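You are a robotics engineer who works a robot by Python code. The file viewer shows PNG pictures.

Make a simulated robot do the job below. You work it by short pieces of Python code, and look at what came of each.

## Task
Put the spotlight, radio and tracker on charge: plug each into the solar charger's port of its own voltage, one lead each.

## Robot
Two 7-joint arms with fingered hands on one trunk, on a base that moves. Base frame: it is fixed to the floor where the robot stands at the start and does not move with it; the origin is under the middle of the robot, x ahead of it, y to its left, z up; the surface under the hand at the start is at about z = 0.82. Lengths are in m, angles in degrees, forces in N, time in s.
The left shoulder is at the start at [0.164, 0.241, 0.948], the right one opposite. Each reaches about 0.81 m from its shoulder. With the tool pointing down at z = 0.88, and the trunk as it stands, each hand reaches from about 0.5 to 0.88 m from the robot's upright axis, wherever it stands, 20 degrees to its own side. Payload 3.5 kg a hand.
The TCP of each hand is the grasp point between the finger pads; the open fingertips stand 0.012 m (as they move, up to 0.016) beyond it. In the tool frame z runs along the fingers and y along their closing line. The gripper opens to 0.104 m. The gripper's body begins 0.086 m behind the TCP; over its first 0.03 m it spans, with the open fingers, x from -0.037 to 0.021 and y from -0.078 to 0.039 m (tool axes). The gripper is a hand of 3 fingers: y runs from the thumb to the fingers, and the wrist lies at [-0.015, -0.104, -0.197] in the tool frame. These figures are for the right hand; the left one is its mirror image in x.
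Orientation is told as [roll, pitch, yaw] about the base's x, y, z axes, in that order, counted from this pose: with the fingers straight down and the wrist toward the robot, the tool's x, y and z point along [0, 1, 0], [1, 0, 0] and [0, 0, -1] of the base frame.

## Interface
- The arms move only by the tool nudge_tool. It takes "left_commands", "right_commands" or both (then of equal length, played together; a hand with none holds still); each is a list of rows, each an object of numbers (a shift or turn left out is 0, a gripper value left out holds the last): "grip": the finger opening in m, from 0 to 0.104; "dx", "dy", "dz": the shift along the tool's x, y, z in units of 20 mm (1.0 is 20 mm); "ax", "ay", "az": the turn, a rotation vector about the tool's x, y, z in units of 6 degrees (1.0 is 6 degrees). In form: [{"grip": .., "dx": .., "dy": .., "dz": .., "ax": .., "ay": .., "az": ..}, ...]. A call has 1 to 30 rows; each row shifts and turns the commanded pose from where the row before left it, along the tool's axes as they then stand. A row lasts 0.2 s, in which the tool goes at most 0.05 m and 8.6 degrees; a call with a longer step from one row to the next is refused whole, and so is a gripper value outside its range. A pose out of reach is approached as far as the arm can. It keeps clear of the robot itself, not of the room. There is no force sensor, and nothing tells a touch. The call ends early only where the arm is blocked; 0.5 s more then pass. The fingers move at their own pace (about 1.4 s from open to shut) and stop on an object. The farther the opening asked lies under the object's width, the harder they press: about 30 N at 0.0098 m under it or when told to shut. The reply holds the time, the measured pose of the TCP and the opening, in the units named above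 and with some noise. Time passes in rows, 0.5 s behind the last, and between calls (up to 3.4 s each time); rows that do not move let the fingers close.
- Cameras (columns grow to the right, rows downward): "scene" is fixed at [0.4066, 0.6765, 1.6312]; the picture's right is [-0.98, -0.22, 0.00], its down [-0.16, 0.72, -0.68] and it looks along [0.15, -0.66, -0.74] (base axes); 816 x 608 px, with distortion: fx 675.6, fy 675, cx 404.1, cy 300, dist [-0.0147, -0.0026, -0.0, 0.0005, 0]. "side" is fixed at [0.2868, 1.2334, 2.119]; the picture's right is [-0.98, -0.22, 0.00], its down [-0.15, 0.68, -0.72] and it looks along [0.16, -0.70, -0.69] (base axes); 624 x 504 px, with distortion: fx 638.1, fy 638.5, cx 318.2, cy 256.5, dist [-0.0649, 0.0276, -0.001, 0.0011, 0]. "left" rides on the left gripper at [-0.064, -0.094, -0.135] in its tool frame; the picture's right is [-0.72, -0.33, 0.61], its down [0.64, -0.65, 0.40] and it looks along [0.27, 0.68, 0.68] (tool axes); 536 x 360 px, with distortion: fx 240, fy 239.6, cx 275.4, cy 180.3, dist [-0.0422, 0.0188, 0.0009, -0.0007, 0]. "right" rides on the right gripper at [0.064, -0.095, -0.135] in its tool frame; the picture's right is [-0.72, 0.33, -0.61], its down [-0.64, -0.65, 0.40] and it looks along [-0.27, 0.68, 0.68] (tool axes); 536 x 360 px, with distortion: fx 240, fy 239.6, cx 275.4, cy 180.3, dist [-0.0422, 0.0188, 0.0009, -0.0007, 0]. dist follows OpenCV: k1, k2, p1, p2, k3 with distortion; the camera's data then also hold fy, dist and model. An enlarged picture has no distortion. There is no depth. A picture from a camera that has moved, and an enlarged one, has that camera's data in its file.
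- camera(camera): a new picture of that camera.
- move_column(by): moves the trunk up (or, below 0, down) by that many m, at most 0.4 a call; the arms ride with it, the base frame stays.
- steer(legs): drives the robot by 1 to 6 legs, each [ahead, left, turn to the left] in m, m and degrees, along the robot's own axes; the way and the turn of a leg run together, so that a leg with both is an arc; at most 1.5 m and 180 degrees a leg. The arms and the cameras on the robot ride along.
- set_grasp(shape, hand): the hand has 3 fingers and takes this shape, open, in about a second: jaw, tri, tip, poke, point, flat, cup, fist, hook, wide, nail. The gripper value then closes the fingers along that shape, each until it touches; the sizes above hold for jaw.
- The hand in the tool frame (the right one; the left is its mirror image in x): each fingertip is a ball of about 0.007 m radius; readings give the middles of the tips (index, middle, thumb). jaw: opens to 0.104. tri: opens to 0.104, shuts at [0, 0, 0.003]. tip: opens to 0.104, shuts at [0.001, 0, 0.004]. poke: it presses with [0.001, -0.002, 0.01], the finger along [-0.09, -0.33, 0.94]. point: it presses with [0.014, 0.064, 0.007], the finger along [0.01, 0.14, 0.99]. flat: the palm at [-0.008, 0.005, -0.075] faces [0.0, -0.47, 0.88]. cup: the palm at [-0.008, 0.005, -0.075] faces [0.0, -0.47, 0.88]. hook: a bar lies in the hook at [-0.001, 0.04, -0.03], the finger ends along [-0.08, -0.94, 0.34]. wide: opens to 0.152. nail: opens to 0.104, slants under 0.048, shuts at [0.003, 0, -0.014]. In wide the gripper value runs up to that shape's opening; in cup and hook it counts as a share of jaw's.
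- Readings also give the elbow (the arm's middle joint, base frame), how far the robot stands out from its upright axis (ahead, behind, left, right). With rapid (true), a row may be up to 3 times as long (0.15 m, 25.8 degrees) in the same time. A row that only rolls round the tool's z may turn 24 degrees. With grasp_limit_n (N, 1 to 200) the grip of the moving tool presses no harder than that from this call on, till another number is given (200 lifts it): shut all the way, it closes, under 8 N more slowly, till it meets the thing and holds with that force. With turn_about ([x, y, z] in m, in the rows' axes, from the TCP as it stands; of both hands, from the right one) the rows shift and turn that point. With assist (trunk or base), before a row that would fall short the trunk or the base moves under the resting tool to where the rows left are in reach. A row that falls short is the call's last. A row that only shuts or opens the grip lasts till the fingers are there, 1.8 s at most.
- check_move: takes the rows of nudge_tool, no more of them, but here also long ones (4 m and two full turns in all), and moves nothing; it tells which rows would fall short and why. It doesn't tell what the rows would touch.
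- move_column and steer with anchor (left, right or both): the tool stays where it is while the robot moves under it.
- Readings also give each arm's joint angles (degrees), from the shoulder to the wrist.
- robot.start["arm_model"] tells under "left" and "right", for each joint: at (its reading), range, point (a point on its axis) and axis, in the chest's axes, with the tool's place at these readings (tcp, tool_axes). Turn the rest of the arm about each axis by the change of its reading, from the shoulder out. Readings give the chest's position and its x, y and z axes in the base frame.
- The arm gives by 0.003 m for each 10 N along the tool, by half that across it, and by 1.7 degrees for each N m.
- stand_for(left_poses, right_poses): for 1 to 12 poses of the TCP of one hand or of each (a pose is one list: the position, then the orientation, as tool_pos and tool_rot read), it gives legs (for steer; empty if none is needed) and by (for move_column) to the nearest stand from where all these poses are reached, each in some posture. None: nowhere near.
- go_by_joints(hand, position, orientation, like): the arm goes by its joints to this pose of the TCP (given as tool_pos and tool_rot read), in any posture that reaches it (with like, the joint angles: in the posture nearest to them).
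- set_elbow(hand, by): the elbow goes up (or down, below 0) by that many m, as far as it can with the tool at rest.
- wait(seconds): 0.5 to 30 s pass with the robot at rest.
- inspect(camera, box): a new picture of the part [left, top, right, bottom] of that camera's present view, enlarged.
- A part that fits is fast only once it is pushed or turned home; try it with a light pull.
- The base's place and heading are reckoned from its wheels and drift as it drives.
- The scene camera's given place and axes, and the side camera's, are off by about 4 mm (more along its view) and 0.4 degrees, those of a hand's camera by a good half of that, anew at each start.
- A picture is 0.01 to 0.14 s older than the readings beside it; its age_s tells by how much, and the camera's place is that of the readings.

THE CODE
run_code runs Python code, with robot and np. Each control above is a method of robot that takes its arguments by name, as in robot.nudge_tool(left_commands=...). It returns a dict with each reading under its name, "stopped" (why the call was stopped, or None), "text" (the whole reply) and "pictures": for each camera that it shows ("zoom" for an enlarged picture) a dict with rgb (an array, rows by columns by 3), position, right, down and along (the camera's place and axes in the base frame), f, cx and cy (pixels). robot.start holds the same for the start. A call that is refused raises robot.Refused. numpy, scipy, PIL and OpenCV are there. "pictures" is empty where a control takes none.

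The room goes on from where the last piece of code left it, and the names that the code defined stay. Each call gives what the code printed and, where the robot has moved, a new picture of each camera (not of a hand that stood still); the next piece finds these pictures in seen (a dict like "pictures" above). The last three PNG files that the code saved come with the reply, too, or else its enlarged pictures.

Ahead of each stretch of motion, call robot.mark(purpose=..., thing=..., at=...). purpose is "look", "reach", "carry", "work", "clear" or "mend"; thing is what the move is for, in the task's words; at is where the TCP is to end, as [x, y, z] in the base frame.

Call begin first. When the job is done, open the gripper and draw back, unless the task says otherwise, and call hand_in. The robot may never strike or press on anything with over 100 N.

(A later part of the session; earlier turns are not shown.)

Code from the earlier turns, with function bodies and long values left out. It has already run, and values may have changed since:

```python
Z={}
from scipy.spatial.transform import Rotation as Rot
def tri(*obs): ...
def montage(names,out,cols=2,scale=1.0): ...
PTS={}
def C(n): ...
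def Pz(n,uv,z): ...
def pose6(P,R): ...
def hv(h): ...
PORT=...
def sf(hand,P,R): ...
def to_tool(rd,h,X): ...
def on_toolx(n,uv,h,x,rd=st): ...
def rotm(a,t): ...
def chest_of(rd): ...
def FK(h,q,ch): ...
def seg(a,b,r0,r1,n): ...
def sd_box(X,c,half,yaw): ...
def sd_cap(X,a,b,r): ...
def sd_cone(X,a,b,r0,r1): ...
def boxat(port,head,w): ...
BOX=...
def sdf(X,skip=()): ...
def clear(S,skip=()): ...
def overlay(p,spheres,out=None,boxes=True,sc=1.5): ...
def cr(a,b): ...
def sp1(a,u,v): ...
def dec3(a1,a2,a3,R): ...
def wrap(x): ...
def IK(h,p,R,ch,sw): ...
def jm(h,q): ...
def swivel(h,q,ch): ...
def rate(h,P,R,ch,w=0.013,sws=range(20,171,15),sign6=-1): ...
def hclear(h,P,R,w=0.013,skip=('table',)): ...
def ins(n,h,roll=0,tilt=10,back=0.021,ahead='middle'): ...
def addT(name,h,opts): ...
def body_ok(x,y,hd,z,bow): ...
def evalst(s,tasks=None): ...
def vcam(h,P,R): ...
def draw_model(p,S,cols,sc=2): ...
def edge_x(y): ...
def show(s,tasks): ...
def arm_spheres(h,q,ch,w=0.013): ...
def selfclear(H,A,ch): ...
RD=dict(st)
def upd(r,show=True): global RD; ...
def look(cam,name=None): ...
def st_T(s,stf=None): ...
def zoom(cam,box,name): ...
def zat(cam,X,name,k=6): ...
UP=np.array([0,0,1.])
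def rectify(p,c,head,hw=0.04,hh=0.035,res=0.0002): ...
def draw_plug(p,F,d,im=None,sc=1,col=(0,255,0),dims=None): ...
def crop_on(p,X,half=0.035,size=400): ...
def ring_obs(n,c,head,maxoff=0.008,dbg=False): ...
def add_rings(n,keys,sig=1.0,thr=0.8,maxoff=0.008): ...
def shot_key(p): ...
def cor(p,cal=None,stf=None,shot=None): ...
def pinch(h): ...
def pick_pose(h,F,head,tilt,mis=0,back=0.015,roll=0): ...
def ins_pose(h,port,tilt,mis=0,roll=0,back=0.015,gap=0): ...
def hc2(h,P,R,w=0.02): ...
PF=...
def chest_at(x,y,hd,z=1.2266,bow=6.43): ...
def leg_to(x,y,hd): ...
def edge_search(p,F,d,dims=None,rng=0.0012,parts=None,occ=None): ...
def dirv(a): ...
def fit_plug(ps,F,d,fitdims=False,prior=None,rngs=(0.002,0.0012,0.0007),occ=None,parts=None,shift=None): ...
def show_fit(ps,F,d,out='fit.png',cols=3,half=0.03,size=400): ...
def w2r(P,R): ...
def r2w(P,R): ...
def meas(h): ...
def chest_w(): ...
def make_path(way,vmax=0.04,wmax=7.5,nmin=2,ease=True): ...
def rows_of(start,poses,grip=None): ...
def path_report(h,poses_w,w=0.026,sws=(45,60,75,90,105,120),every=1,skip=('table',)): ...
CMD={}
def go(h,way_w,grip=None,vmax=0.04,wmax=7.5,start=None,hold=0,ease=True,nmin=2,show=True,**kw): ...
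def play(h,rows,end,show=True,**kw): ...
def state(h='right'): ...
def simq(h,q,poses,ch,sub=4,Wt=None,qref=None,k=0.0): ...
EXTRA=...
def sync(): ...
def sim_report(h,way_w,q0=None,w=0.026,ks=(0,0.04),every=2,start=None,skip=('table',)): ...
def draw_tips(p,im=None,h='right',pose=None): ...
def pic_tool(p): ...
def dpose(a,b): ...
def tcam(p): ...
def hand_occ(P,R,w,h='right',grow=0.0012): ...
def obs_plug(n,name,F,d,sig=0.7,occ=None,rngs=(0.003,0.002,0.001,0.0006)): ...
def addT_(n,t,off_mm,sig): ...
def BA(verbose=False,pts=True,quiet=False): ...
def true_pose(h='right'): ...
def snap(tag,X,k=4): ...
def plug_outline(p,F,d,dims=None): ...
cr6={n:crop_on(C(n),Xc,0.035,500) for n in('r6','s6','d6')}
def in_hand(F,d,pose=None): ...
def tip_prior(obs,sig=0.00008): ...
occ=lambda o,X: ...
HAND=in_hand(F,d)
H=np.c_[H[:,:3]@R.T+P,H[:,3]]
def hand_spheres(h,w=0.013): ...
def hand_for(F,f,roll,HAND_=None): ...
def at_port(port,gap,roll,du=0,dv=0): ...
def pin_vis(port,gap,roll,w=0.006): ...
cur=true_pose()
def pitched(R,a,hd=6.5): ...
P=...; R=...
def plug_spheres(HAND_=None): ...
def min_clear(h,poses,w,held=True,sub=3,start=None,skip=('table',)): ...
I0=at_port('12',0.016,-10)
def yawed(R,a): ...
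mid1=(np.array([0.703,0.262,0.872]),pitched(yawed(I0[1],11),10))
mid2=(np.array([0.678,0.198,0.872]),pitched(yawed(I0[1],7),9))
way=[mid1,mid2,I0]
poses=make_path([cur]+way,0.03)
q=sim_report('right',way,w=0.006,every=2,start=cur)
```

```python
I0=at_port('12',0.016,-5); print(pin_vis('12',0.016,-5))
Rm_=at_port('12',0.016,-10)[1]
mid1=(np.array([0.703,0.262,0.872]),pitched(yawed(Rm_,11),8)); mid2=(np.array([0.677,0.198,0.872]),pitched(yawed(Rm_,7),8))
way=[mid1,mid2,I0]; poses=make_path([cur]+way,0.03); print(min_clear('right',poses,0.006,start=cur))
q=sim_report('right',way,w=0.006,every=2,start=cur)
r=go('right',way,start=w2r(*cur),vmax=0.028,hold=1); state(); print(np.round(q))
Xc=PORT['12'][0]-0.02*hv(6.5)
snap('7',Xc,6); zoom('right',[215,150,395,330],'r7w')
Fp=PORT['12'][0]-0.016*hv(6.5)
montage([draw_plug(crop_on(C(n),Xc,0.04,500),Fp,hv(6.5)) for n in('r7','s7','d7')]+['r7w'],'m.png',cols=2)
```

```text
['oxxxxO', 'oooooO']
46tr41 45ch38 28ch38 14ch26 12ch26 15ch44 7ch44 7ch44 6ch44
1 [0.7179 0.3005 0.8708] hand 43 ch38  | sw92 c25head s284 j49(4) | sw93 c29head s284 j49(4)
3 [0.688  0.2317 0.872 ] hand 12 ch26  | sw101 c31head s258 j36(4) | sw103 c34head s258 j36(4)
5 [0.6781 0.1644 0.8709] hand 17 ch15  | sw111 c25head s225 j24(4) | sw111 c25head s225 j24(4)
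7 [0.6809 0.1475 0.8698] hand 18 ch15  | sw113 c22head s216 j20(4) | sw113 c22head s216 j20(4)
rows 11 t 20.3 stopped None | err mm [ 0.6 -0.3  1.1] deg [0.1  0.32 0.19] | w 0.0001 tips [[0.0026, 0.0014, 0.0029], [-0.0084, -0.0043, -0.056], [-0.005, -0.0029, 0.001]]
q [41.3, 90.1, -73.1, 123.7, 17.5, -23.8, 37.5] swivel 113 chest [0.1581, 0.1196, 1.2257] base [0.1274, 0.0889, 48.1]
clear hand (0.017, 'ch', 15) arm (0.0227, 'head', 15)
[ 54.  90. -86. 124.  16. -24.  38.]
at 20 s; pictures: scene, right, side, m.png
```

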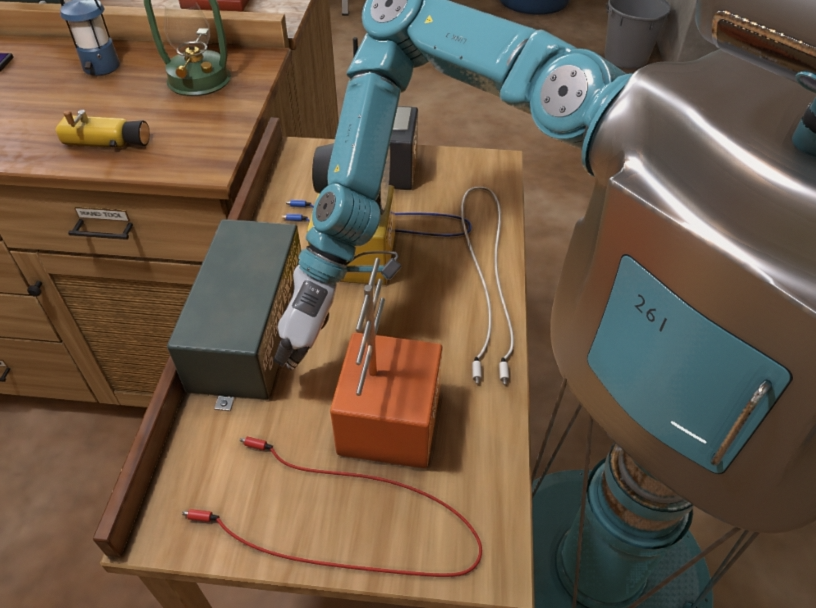

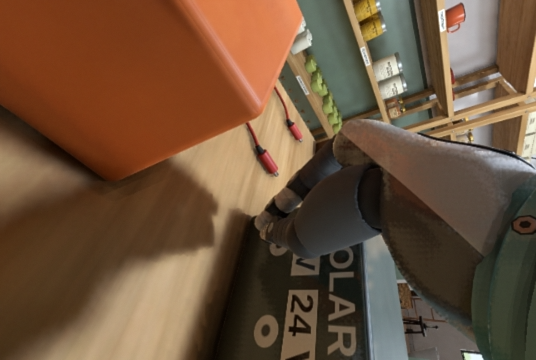

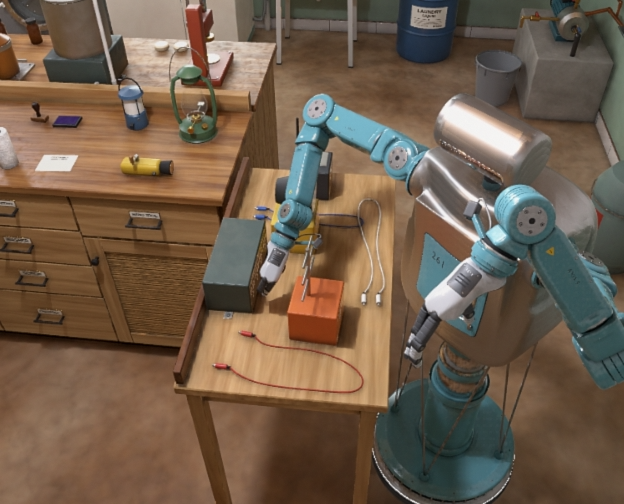

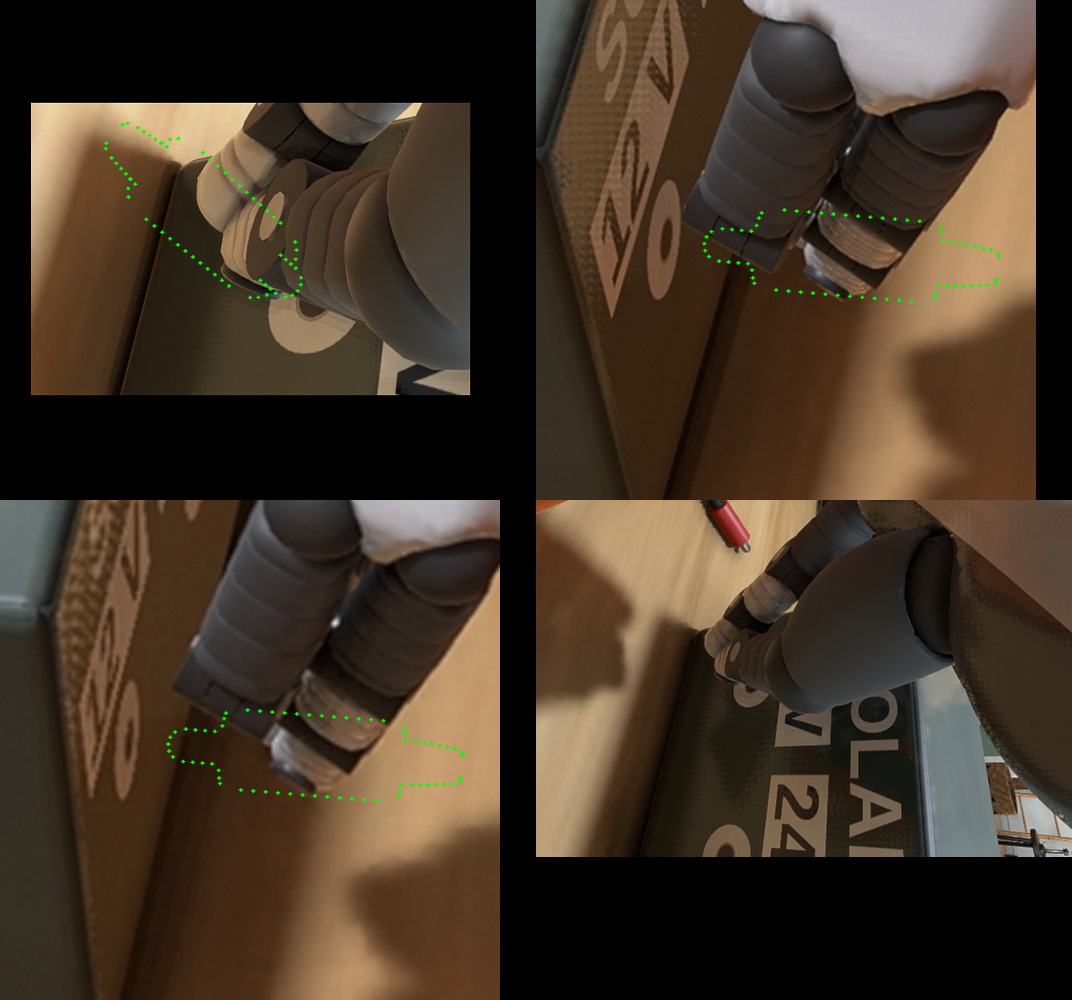

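```python
X=Pz('scene7',(256,443),0.8265); print(X)
zat('scene',X,'s7p'); zat('side',X,'d7p'); zat('right',X,'r7p'); zat('right',PF['red2'][0],'r7q'); zat('scene',PF['red2'][0],'s7q'); zat('right',PTS['p24']+[0,0,0.008],'r7a',3)
a=Pz('scene7',(241,440),0.8265); b=Pz('scene7',(271,447),0.8265); d=(a-b)/np.linalg.norm(a-b); print(a,d)
F1,d1,_,qs=fit_plug([C('s7p'),C('d7p'),C('r7p')],a-0.009*d,d,shift=0.0006,rngs=(0.003,0.002,0.001,0.0006))
F2,d2,_,qs2=fit_plug([C('s7q'),C('r7q')],PF['red2'][0],hv(5.3),shift=0.0006,rngs=(0.003,0.002,0.001,0.0006))
montage([draw_plug(crop_on(p,F1-0.012*d1,0.032,350),F1,d1) for p in qs]+[draw_plug(crop_on(p,F2-0.012*d2,0.032,350),F2,d2) for p in qs2]+[rectify(C('r7a'),PTS['p24'],6.5,0.035,0.035)],'m.png',cols=3)
print(ring_obs('r7a',PTS['p24'],6.5), ring_obs('s7',PTS['p12'],6.5))
```

```text
[0.6995 0.2587 0.8265]
[0.721  0.2587 0.8265] [ 0.9995 -0.0313  0.    ]
F [0.7139 0.2587 0.826 ] sd [0.37 0.42 0.52] head -2.4 pitch -0.1 sd [0.1 0.1] n [63, 65, 64]  [ 0.   0.1  0.1 -0.1  0.2  0. ]
F [0.7453 0.3722 0.8263] sd [0.5  0.5  0.63] head 5.0 pitch -0.1 sd [0.1 0.1] n [64, 64]  [ 0.3 -0.1  0.4 -0.2]
((np.float64(240.5276781461151), np.float64(266.6132927270457)), 0.9566280245780945, (np.float64(-0.71), np.float64(0.39))) ((np.float64(323.2265285391335), np.float64(293.929595275935)), 0.9672778248786926, (np.float64(0.19), np.float64(-0.04)))
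at 20 s; pictures: m.png
```

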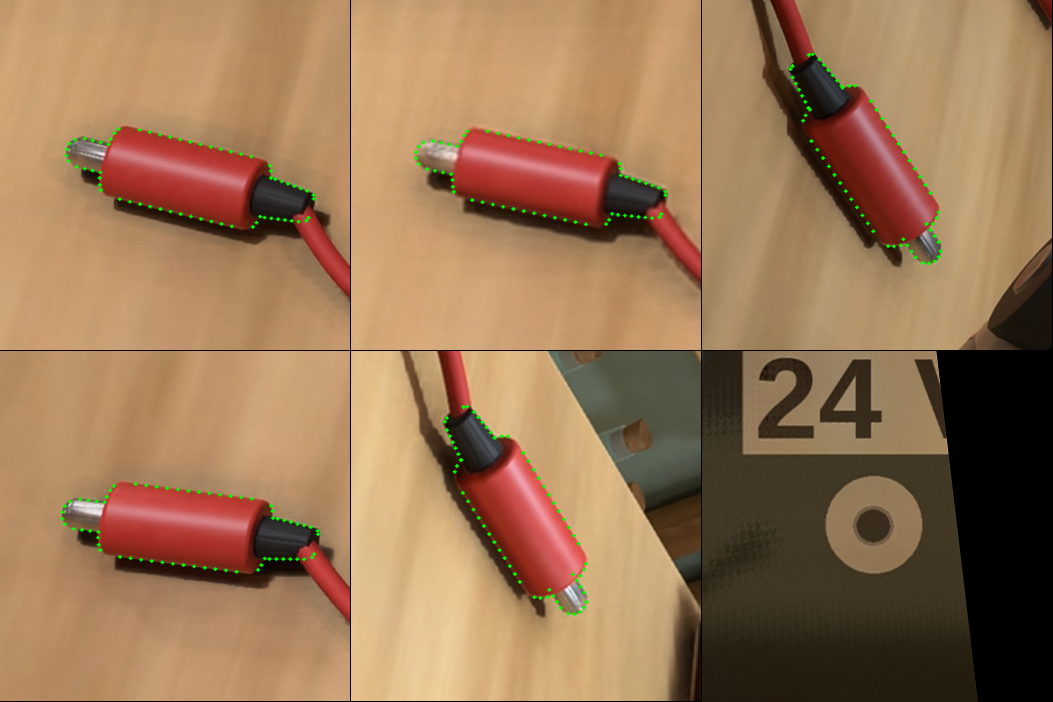

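```python
add_rings('r7a',['p24'],0.7); add_rings('s7',['p12'],0.7)
for n in('s7p','d7p','r7p'): obs_plug(n,'red1b',F1,d1)
obs_plug('r7q','red2c',F2,d2)
EXTRA.append(lambda P:np.array([P['red1b'][2]-P['red1c'][2]])/0.0003)
BA(quiet=True); print(PTS['red1b'],PTS['p12'])
PF['red1']=(PTS['red1b']+0.01*d1,-2.4)
robot.mark(purpose='mend',thing='first plug of the red lead, which slipped',at=[float(v) for v in w2r(PTS['red1b']-0.01*d1,np.eye(3))[0]])
r=upd(robot.set_grasp(shape='nail',hand='right'),False); print(RD['right_fingertips'],RD['right_gripper_width'],RD['time_s'],r['stopped'])
for tilt in(0,6,12): print(tilt,hc2('right',*pick_pose('right',*PF['red1'],tilt,back=0.02),0.024))
```

```text
r7a p24 [240.5 266.6] 0.96 (np.float64(-0.71), np.float64(0.39))
s7 p12 [323.2 293.9] 0.97 (np.float64(0.19), np.float64(-0.04))
F [0.7139 0.2587 0.826 ] sd [0.01 0.01 0.01] head -2.4 pitch 0.0 sd [0.2 0.4] n [63]  [0.1 0.1]
F [0.7139 0.2587 0.826 ] sd [0.01 0.01 0.01] head -2.4 pitch -0.3 sd [0.3 0.4] n [65]  [ 0.1 -0.1]
F [0.7139 0.2587 0.826 ] sd [0.01 0.01 0.01] head -2.6 pitch -0.0 sd [0.3 0.2] n [64]  [0.2 0. ]
F [0.7453 0.3722 0.8263] sd [0.01 0.01 0.01] head 5.0 pitch -0.1 sd [0.4 0.2] n [64]  [ 0.4 -0.2]
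stand 1 [-0.22  8.86 -0.26 -0.01  0.    0.95] sd [1.31 1.12 0.61 0.05 0.05 0.15]
shot right [0.569 0.043 0.969] [ 0.06 -0.29 -0.16  0.01 -0.   -0.01]
cost 17.7 dof 137
('wh1tip', 'd_ant', array([-0.06,  0.81]))
('bolt', 'd_ch', array([-0.27,  0.65]))
('wh1tip', 's_white', array([-0.18, -0.61]))
[0.7042 0.2585 0.8257] [0.7123 0.1501 0.8612]
[[-0.0001, 0.0522, 0.003], [-0.0097, -0.004, -0.0494], [-0.0013, -0.0544, 0.0026]] 0.0931 21.2 None
0 -1ch38
6 3ch38
12 9tr41
at 22 s; pictures: scene, right, side
```

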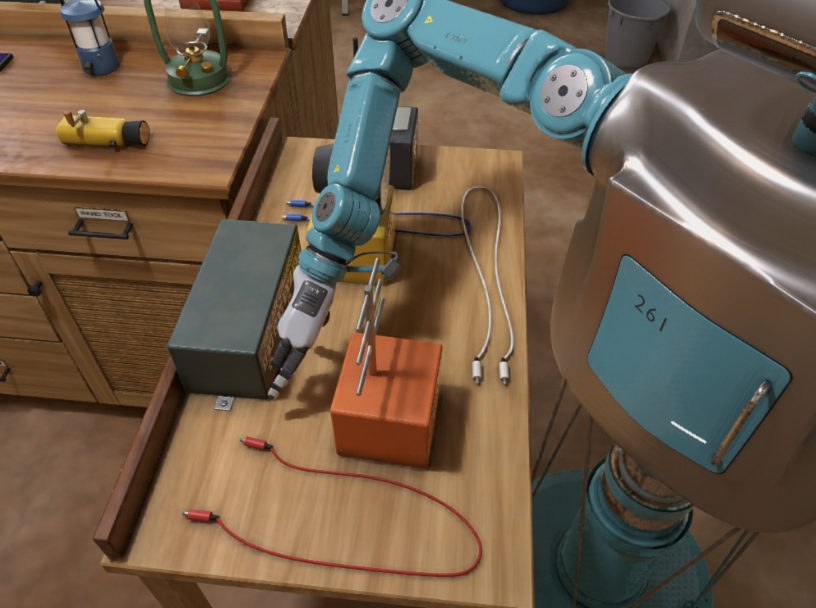

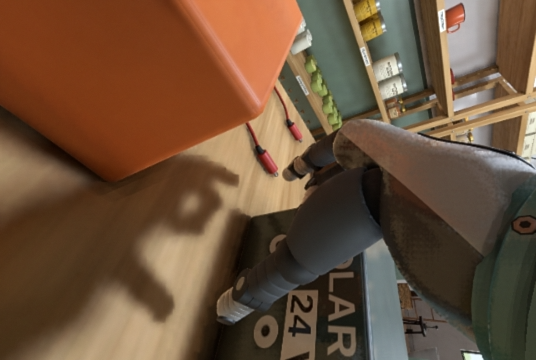

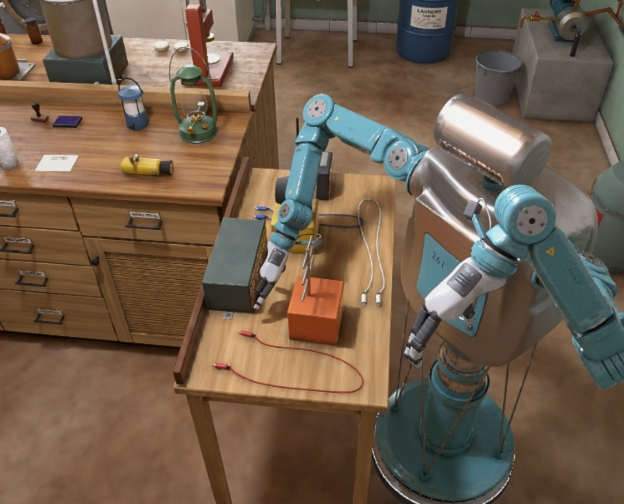

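```python
_hs_tip=hand_spheres
def hand_spheres_nail(h,w=0.013):
    S=_hs_tip('right',w); g=w/2+0.0075
    if w<0.048:
        u=np.clip((0.048-w)/0.02,0,1); z=0.003-0.017*u
        it=[0.003,g,z]; iD=[0.005,g+0.017,z-0.007]; iP=[0.008,0.045,-0.040]; iM=[0.012,0.030,-0.079]
        tt=[0.003,-g,z]; tI=[0.001,-g-0.019,z-0.009]; tM=[-0.001,-0.036,-0.053]; tb=[-0.003,-0.028,-0.08]
        S[:10]=np.array(seg(it,iD,0.0075,0.009,3)+seg(iD,iP,0.009,0.0095,4)[1:]+seg(iP,iM,0.0095,0.010,5)[1:])
        S[20:28]=np.array(seg(tt,tI,0.0085,0.009,3)+seg(tI,tM,0.009,0.012,4)[1:]+seg(tM,tb,0.014,0.016,3)[1:])
    if h=='left': S[:,0]*=-1
    return S
hand_spheres=hand_spheres_nail; PIN=np.array([0.003,0,-0.014])
for tilt in(0,5,10,15): print('red1',tilt,[(m,hc2('right',*pick_pose('right',*PF['red1'],tilt,m,back=0.02),0.024)) for m in(-15,-8,0,8,15)])
for tilt in(0,5,10,15):
    print('tilt',tilt)
    for port,rolls in[('12',(-10,0,10)),('spot',(-30,-15,0,30,60)),('9',(40,45,50)),('5',(25,35))]:
        print('   ',port,[(r,hc2('right',*ins_pose('right',port,tilt,0,r,back=0.020),0.008)) for r in rolls])
for tilt in(0,5,10):
    for n in('bl1','bl2'): print(n,tilt,[(m,hc2('right',*pick_pose('right',*PF[n],tilt,m,back=0.02),0.024)) for m in(-20,-10,0,10,20,30)])
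```

```text
red1 0 [(-15, '-12ch38'), (-8, '-14ch38'), (0, '-14ch38'), (8, '-12ch38'), (15, '-10ch38')]
red1 5 [(-15, '-3ch38'), (-8, '-8ch38'), (0, '-11ch38'), (8, '-11ch38'), (15, '-10ch38')]
red1 10 [(-15, '-5tr41'), (-8, '-5tr41'), (0, '-6ch38'), (8, '-10ch38'), (15, '-11ch38')]
red1 15 [(-15, '-13tr41'), (-8, '-13tr41'), (0, '-13tr41'), (8, '-5ch38'), (15, '-9ch38')]
tilt 0
    12 [(-10, '-7ch18'), (0, '-8ch19'), (10, '-12ch28')]
    spot [(-30, '-14spot30'), (-15, '-13head30'), (0, '-29head39'), (30, '-39head43'), (60, '-18head39')]
    9 [(40, '-18ch29'), (45, '-18ch29'), (50, '-18ch29')]
    5 [(25, '-17ch28'), (35, '-18ch29')]
tilt 5
    12 [(-10, '-2ch28'), (0, '-4ch28'), (10, '-7ch28')]
    spot [(-30, '-10radio43'), (-15, '-5head30'), (0, '-18head39'), (30, '-24head43'), (60, '-11head38')]
    9 [(40, '-11ch29'), (45, '-11ch29'), (50, '-11ch29')]
    5 [(25, '-10ch28'), (35, '-10ch29')]
tilt 10
    12 [(-10, '-1ch15'), (0, '-1ch15'), (10, '-1ch28')]
    spot [(-30, '-7radio43'), (-15, '-0spot15'), (0, '-7head38'), (30, '-9head43'), (60, '-2head38')]
    9 [(40, '-7spot22'), (45, '-4spot22'), (50, '-3ch28')]
    5 [(25, '-3ch28'), (35, '-3ch28')]
tilt 15
    12 [(-10, '1ch15'), (0, '1ch15'), (10, '1ch15')]
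    spot [(-30, '-0radio43'), (-15, '2spot15'), (0, '2spot15'), (30, '2spot15'), (60, '2spot15')]
    9 [(40, '-7spot22'), (45, '-4spot22'), (50, '-2spot22')]
    5 [(25, '2ch15'), (35, '2ch15')]
bl1 0 [(-20, '-20rant41'), (-10, '-1rant41'), (0, '12radio41'), (10, '25radio41'), (20, '33spot5'), (30, '30spot5')]
bl2 0 [(-20, '15rant41'), (-10, '7rant41'), (0, '12radio41'), (10, '24radio41'), (20, '26spot5'), (30, '19spot5')]
bl1 5 [(-20, '-21rant41'), (-10, '-10rant41'), (0, '2radio41'), (10, '12radio41'), (20, '30radio41'), (30, '29spot5')]
bl2 5 [(-20, '13radio41'), (-10, '3rant41'), (0, '2radio41'), (10, '12radio41'), (20, '22spot9'), (30, '17spot5')]
bl1 10 [(-20, '-11rant41'), (-10, '-16rant41'), (0, '-9knob41'), (10, '-0radio41'), (20, '18radio41'), (30, '29spot5')]
bl2 10 [(-20, '5rant43'), (-10, '-3radio41'), (0, '-5radio41'), (10, '-1radio41'), (20, '17spot9'), (30, '14spot8')]
at 22 s; pictures: none, as the robot has not moved
```

```python
hand_spheres=_hs_tip; PIN=np.array([0.0002,-0.0003,0.0036])
def pick2(F,head,tilt,mis=0,back=0.016,roll=2.0,dz=0.0012):
    P,R=pick_pose('right',F,head,tilt,mis,back,roll); return P+np.array([0,0,dz]),R
for tilt in(10,13,15,18): print('red1',tilt,[(m,hc2('right',*pick2(*PF['red1'],tilt,m,0.017),0.024)) for m in(-8,-4,0,4,8,12)])
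for tilt in(10,13,15,18): print(tilt,[(m,hc2('right',*ins_pose('right','12',tilt,m,-5,back=0.017),0.012)) for m in(-5,0,5,10)])
P,R=r2w(*pic_tool(Z['right7'])); H=hand_spheres('right',0.0); H=np.c_[H[:,:3]@R.T+P,H[:,3]]
cam_c=P+R@np.array([0.068,-0.105,-0.147]); look('scene'); look('side'); zat('scene',cam_c,'s_cam'); zat('side',cam_c,'d_cam')
montage([overlay(crop_on(C(n),cam_c,0.06,500),[H[-2:]],boxes=False,sc=1) for n in('s_cam','d_cam')],'m.png')
```

```text
red1 10 [(-8, '9mast41'), (-4, '12ch38'), (0, '10ch38'), (4, '9ch38'), (8, '7ch38'), (12, '6ch38')]
red1 13 [(-8, '2mast41'), (-4, '10mast41'), (0, '12tr41'), (4, '11ch38'), (8, '9ch38'), (12, '7ch38')]
red1 15 [(-8, '-3mast41'), (-4, '5mast41'), (0, '8tr41'), (4, '8tr41'), (8, '10tr41'), (12, '9ch38')]
red1 18 [(-8, '-9mast41'), (-4, '-1mast41'), (0, '3tr41'), (4, '3tr41'), (8, '3tr41'), (12, '5tr41')]
10 [(-5, '-0ch15'), (0, '2ch15'), (5, '4ch15'), (10, '5ch12')]
13 [(-5, '2ch15'), (0, '4ch15'), (5, '6ch15'), (10, '6ch20')]
15 [(-5, '3ch15'), (0, '5ch15'), (5, '7ch20'), (10, '6ch20')]
18 [(-5, '5ch15'), (0, '7ch15'), (5, '7ch20'), (10, '6ch20')]
at 25 s; pictures: m.png
```

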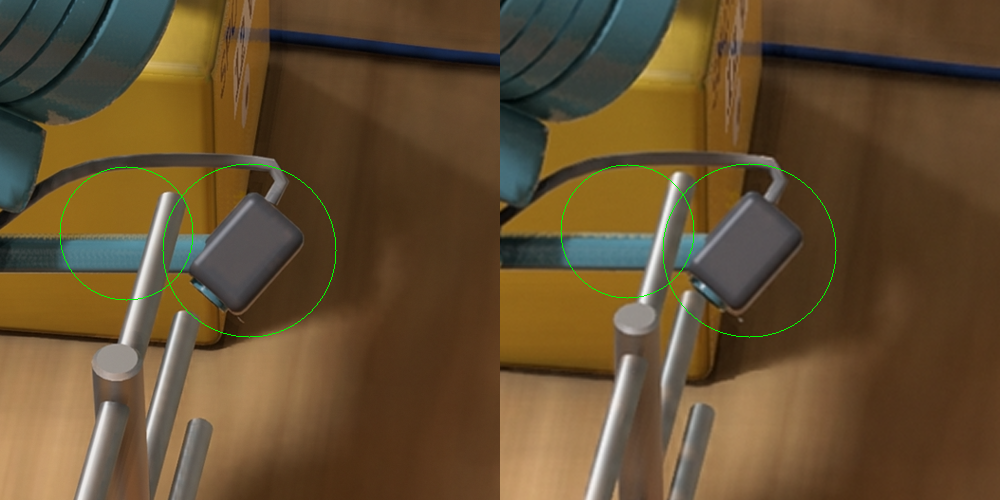

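```python
r=upd(robot.set_grasp(shape='tip',hand='right'),False); print(RD['right_fingertips'],RD['right_gripper_width'],RD['time_s'],r['stopped'])
look('right','right8'); cur=true_pose(); print(dpose(w2r(*cur),CMD['right']))
G1=pick2(*PF['red1'],15,4,0.017); H1=(G1[0]+[0.003,0,0.018],G1[1])
mid1=(np.array([0.683,0.172,0.868]),pitched(yawed(G1[1],4),3)); mid2=(np.array([0.695,0.225,0.860]),pitched(yawed(G1[1],2),3))
way=[mid1,mid2,H1]; poses=make_path([cur]+way,0.025,6); print(min_clear('right',poses,0.09,False,start=cur)); print(min_clear('right',poses,0.03,False,start=cur))
q=sim_report('right',way+[G1],w=0.03,every=2,start=cur)
```

```text
[[-0.0004, 0.0593, 0.0025], [-0.0089, -0.004, -0.0476], [0.0, -0.0601, 0.0016]] 0.0953 28.2 None
[-0.48 -0.07  1.13  0.01  0.22  0.15]
15ch15 15ch15 15ch15 13ch12 10ch20 3ch20 -0ch20 2ch20 11ch20
15ch15 15ch15 15ch15 13ch12 9ch20 6ch20 10ch22 22a341 22a341
0 [0.6808 0.1473 0.8708] hand 15 ch15  | sw112 c25head s220 j21(4) | sw112 c25head s220 j21(4)
2 [0.683  0.1717 0.868 ] hand 14 ch12  | sw103 c39head s249 j30(4) | sw103 c41head s249 j30(4)
4 [0.6982 0.2483 0.8551] hand 22 a341  | sw90 c12head s263 j39(4) | sw94 c26head s263 j39(4)
6 [0.6965 0.2592 0.8304] hand 8 tr41  | sw89 c-2head s263 j42(4) | sw95 c17head s263 j42(4)
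at 29 s; pictures: scene, side
```

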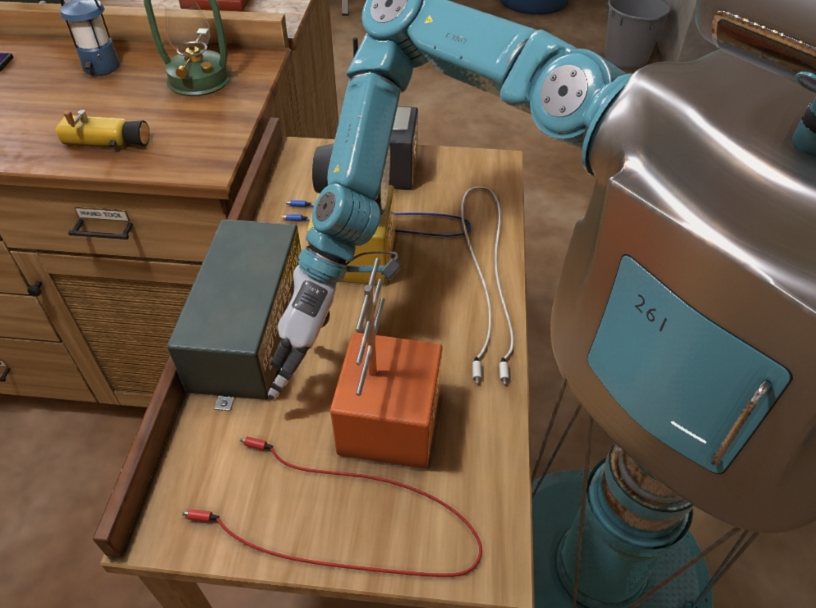

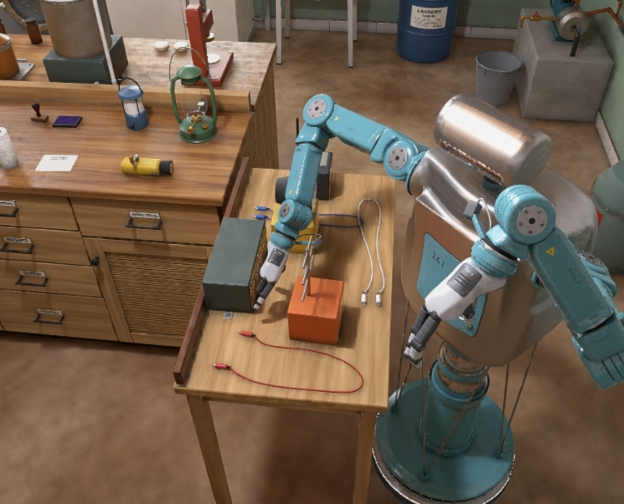

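```python
mid2=(np.array([0.689,0.226,0.861]),pitched(yawed(G1[1],2),3))
way=[mid1,mid2,H1]; poses=make_path([cur]+way,0.025,6); print(min_clear('right',poses,0.06,False,start=cur)); print(min_clear('right',poses,0.028,False,start=cur))
r=go('right',way,start=w2r(*cur),grip={0:0.026},vmax=0.025,wmax=6,hold=1); state()
snap('9',PTS['red1b'],4)
cur=true_pose(); q=sim_report('right',[G1],w=0.026,every=5,start=cur)
occ=hand_occ(*cur,0.026,grow=0.002)
montage([obs_plug('r9','red1b',PF['red1'][0],hv(-2.4),1.0,occ),draw_tips(C('r9'),pose=cur)],'m.png')
```

```text
15ch15 15ch15 15ch15 13ch12 13ch20 8ch20 8ch20 18ch21 22a341
15ch15 15ch15 15ch15 13ch12 12ch20 11ch20 15ch22 20a341 22a341
rows 10 t 33.3 stopped None | err mm [ 1.2 -0.3  0.3] deg [-0.01  0.   -0.15] | w 0.0238 tips [[0.0, 0.02, 0.0046], [-0.0095, -0.0029, -0.0472], [-0.0005, -0.0211, 0.0034]]
q [54.7, 65.6, -71.2, 103.8, 53.8, -39.3, -0.8] swivel 91 chest [0.1579, 0.1187, 1.2238] base [0.1274, 0.0889, 48.1]
clear hand (0.0223, 'a3', 41) arm (0.0098, 'head', 19)
2 [0.6965 0.2592 0.8304] hand 8 tr41  | sw91 c2head s264 j42(4) | sw93 c10head s264 j42(4)
F [0.7142 0.2581 0.8257] sd [0.01 0.01 0.01] head -2.7 pitch -0.2 sd [0.4 0.5] n [43]  [ 0.1 -1.1]
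at 33 s; pictures: scene, right, side, m.png
```

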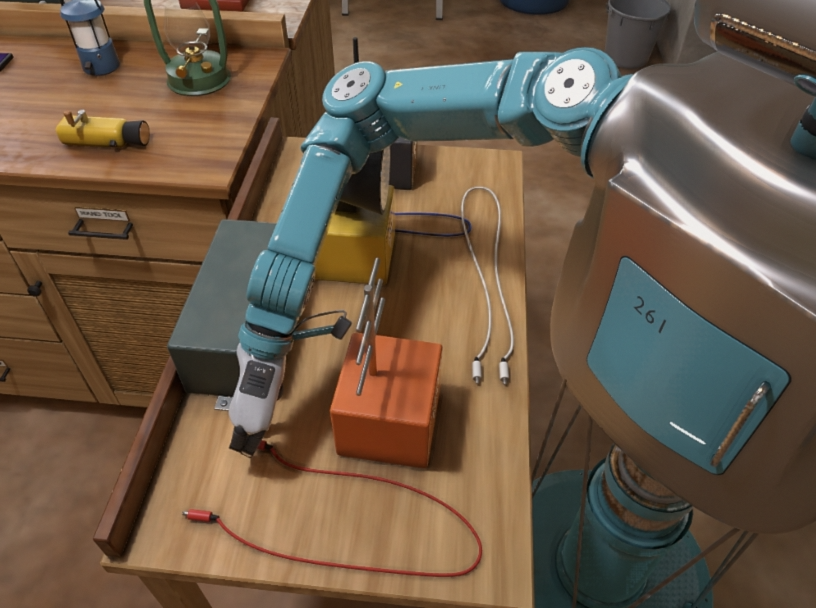

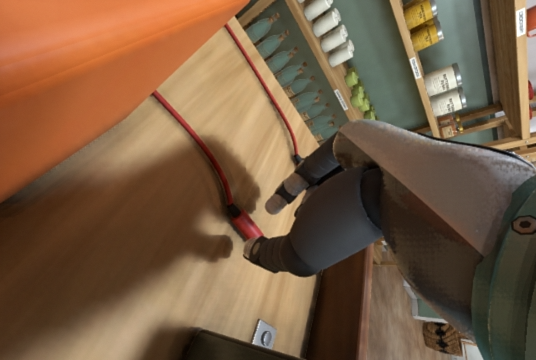

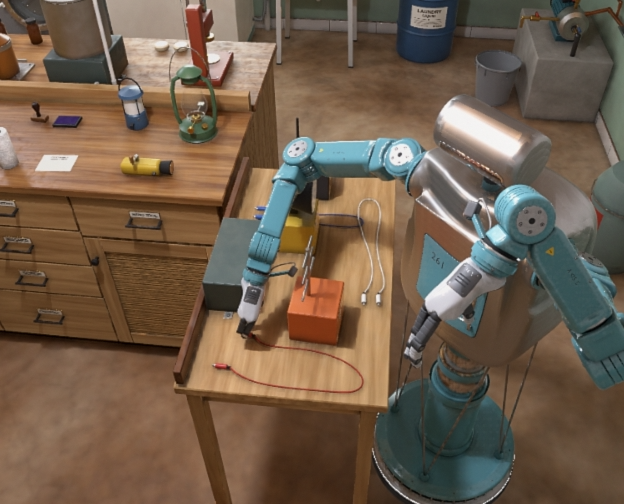

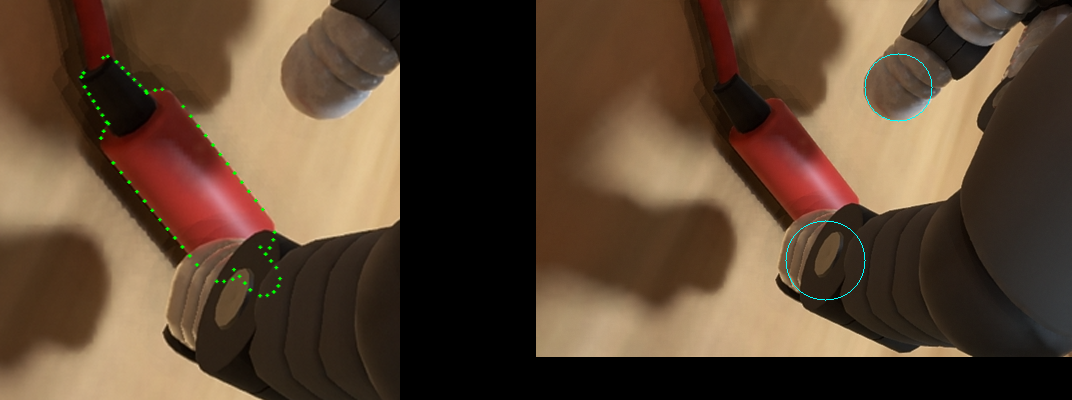

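```python
r=upd(robot.set_elbow(hand='right',by=0.04),False); print(RD['right_joint angles'],swivel('right',RD['right_joint angles'],chest_of(RD)),r['stopped']); state()
snap('10',PTS['red1b'],4); cur=true_pose(); occ=hand_occ(*cur,0.026,grow=0.002)
obs_plug('r10','red1b',PF['red1'][0],hv(-2.4),1.0,occ); BA(quiet=True); cur=true_pose()
PF['red1']=(PTS['red1b']+0.01*hv(-2.4),-2.4); G1=pick2(*PF['red1'],15,4,0.017); print(PTS['red1b'],dpose(G1,cur))
q=sim_report('right',[G1],w=0.026,every=5,start=cur)
r=go('right',[G1],start=w2r(*cur),vmax=0.010,nmin=3)
look('right','right11'); P,R=true_pose(); print('pic-cmd',dpose(w2r(P,R),CMD['right']))
def tips_rel(F,d):
    P,R=true_pose(); l=cr(UP,d)
    for t in RD['right_fingertips'][::2]:
        X=P+R@np.array(t); print('  tip rel plug: along %.1f side %.1f up %.1f'%((X-F)@d*1000,(X-F)@l*1000,(X-F)[2]*1000))
tips_rel(PF['red1'][0],hv(-2.4))
```

```text
[74.1, 66.4, -96.2, 103.7, 52.4, -32.1, 8.3] 101.28936849603923 None
clear hand (0.022, 'a3', 41) arm (0.0486, 'head', 19)
F [0.7142 0.2581 0.8257] sd [0.01 0.01 0.01] head -2.8 pitch -0.2 sd [0.4 0.5] n [41]  [0.4 0.1]
stand 1 [-0.31  9.01 -0.27 -0.01  0.01  0.95] sd [1.28 1.11 0.61 0.05 0.05 0.15]
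shot right [0.607 0.156 0.965] [ 0.3  -0.11  0.14 -0.   -0.01 -0.  ]
cost 19.4 dof 141
('wh1tip', 'd_ant', array([-0.06,  0.82]))
('bolt', 'd_ch', array([-0.27,  0.64]))
('wh1tip', 's_white', array([-0.19, -0.61]))
[0.7042 0.2585 0.8256] [ -2.62   0.92 -17.55  -0.     0.05   0.15]
2 [0.6965 0.2592 0.8303] hand 8 tr41  | sw102 c42head s264 j42(4) | sw103 c46head s264 j42(4)
rows 4 t 35.9 stopped None | err mm [1.3 2.3 2.8] deg [ 0.49 -0.09 -0.14] | w 0.0254 tips [[0.0, 0.0192, 0.0043], [-0.0079, -0.0023, -0.0468], [-0.0005, -0.0211, 0.0034]]
q [71.5, 65.1, -95.8, 102.0, 49.2, -30.3, 10.3] swivel 102 chest [0.1576, 0.1191, 1.2249] base [0.1274, 0.0889, 48.1]
pic-cmd [ 1.48 -0.39  1.78  0.4  -0.13 -0.28]
  tip rel plug: along -16.4 side 19.2 up 1.8
  tip rel plug: along -13.5 side -21.0 up 3.9
at 36 s; pictures: scene, right, side, 169_zoom.png, 170_zoom.png, 171_zoom.png
```

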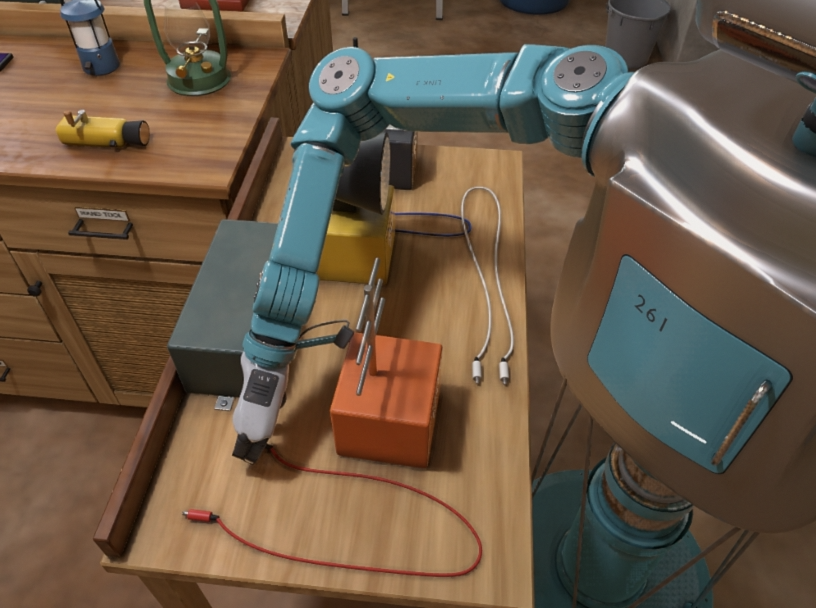

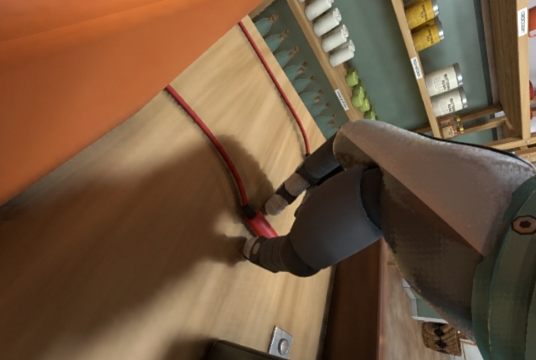

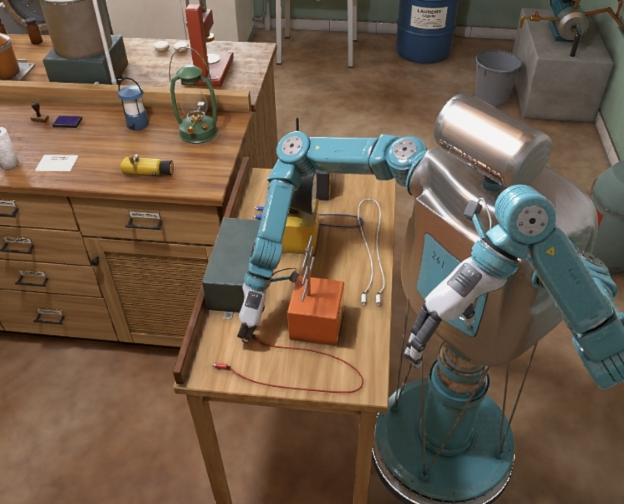

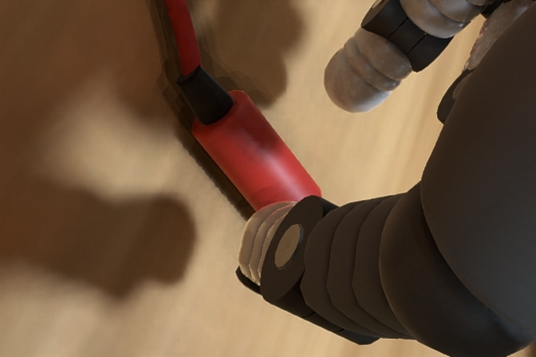

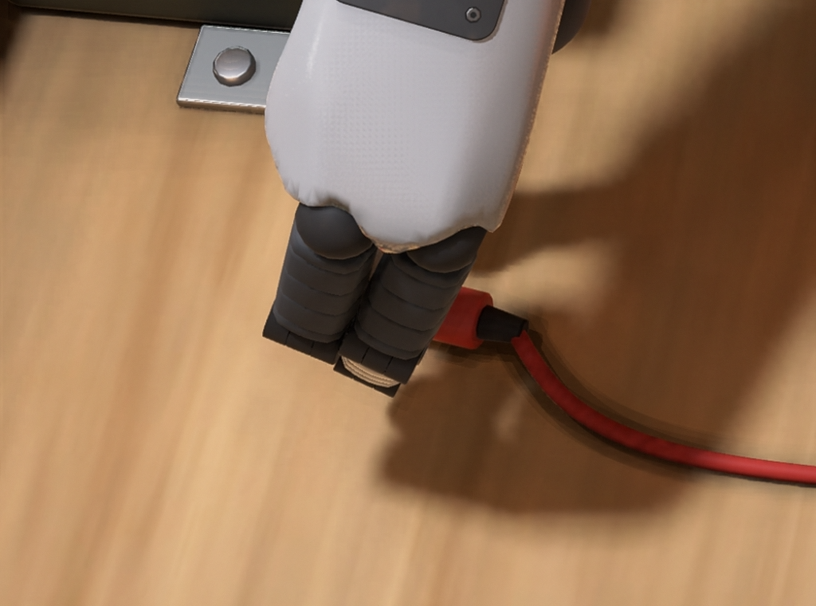

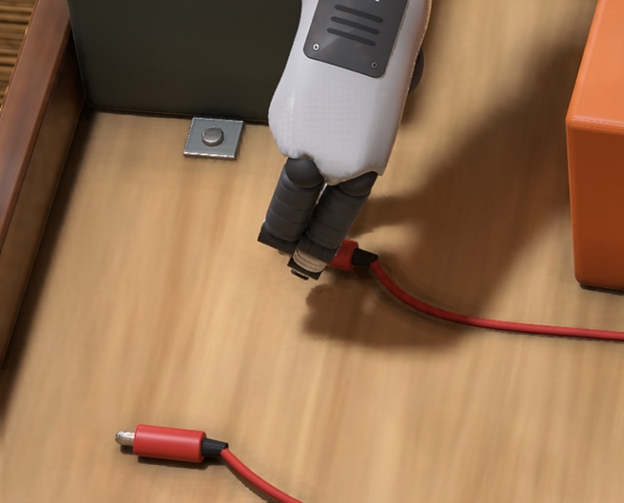

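```python
r=play('right',[{'grip':0.0}],CMD['right'],grasp_limit_n=8)
snap('12',PTS['red1b']-[0.008,0,0],6); P,R=true_pose(); print('pic-cmd',dpose(w2r(P,R),CMD['right'])); tips_rel(PF['red1'][0],hv(-2.4))
im=draw_tips(C('r12'),draw_plug(C('r12'),PF['red1'][0],hv(-2.4)),pose=(P,R))
montage([im,draw_plug(crop_on(C('d12'),PTS['red1b'],0.035,400),PF['red1'][0],hv(-2.4))],'m.png',scale=1.5)
```

```text
rows 1 t 37.7 stopped None | err mm [1.1 2.7 3.2] deg [ 0.59 -0.19 -0.04] | w 0.0034 tips [[0.0014, 0.011, 0.0043], [-0.0082, -0.0031, -0.0535], [-0.0003, -0.011, 0.0026]]
q [71.5, 65.0, -95.7, 102.1, 49.3, -30.3, 10.3] swivel 102 chest [0.1574, 0.1192, 1.2249] base [0.1274, 0.0888, 48.1]
pic-cmd [ 1.31  2.71  3.13  0.55 -0.13 -0.06]
  tip rel plug: along -17.6 side 14.0 up 3.0
  tip rel plug: along -14.9 side -7.8 up 5.7
at 38 s; pictures: scene, right, side, m.png
```

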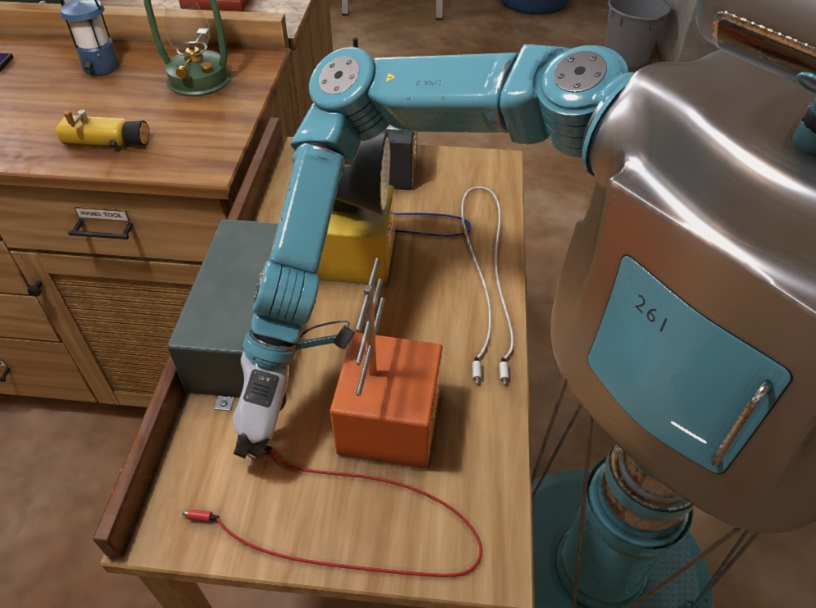

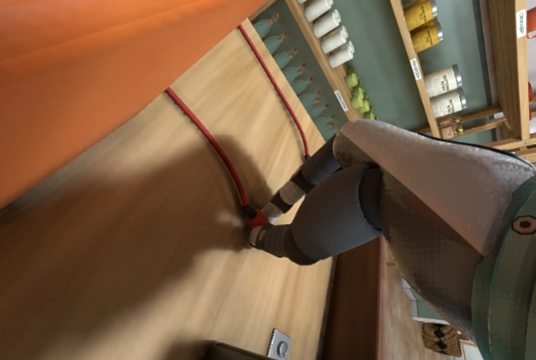

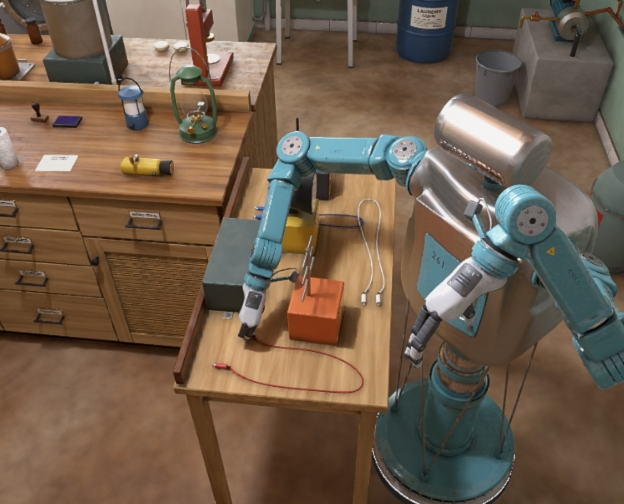

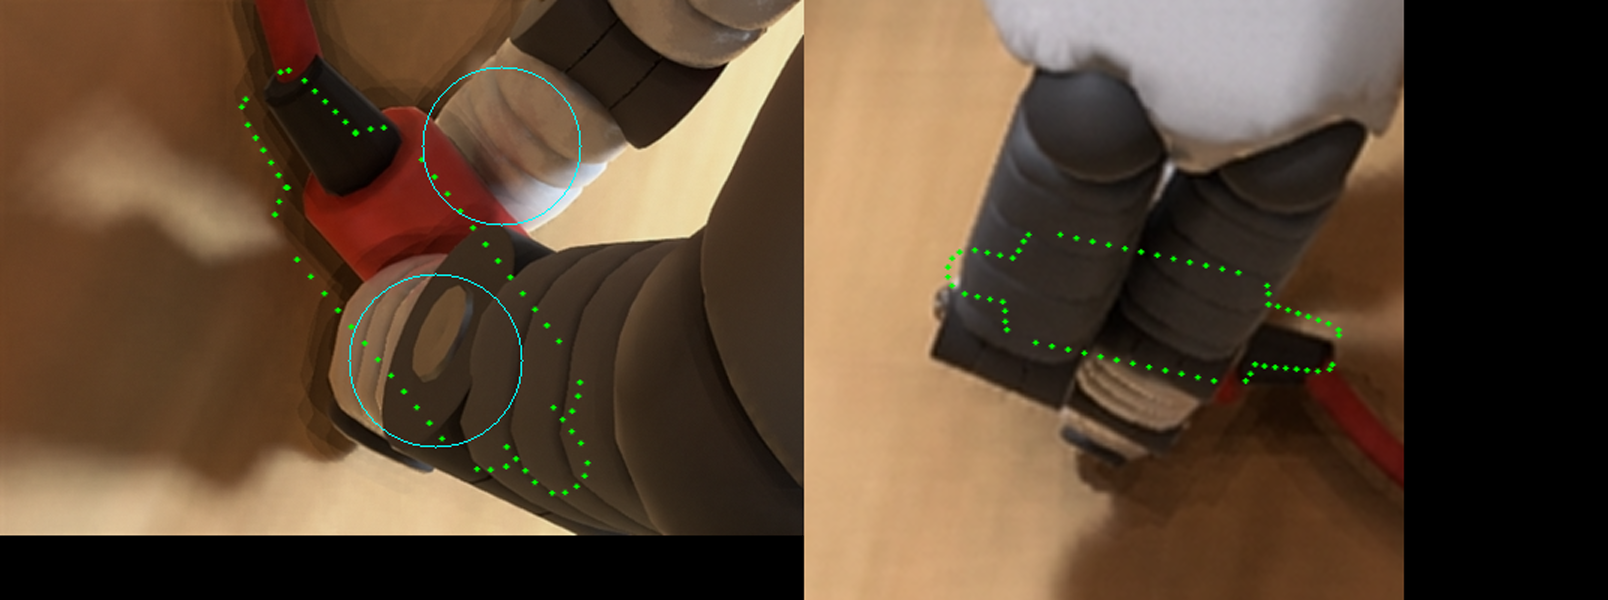

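```python
robot.mark(purpose='carry',thing='first plug of the red lead to the charger\'s 12 V port',at=[float(v) for v in w2r(*ins_pose('right','12',15,4,0,0.017))[0]])
L1=(G1[0]+np.array([0.001,0,0.036]),G1[1]); print(min_clear('right',[G1,L1],0.008,False))
r=go('right',[L1],vmax=0.009,hold=1)
Xc=PTS['red1b']+[-0.002,0,0.034]
snap('13',Xc,6); P,R=true_pose(); print('pic-cmd',dpose(w2r(P,R),CMD['right']))
crs={n:crop_on(C(n),Xc,0.035,500) for n in('r13','s13','d13')}
montage([draw_plug(c,PF['red1'][0]+[0.0,0,0.033],hv(-2.4)) for c in crs.values()],'m.png',cols=3)
```

```text
8tr41 18a341
rows 8 t 39.4 stopped None | err mm [ 1.3  0.5 -1. ] deg [ 0.09 -0.09 -0.04] | w 0.0065 tips [[0.0014, 0.011, 0.0043], [-0.0086, -0.0031, -0.0551], [0.0007, -0.0124, 0.0037]]
q [77.4, 67.3, -97.5, 105.8, 54.1, -33.9, 8.2] swivel 101 chest [0.1576, 0.1186, 1.226] base [0.1274, 0.0889, 48.1]
pic-cmd [ 0.56  0.72 -0.4   0.08 -0.02 -0.15]
at 39 s; pictures: scene, right, side, m.png
```

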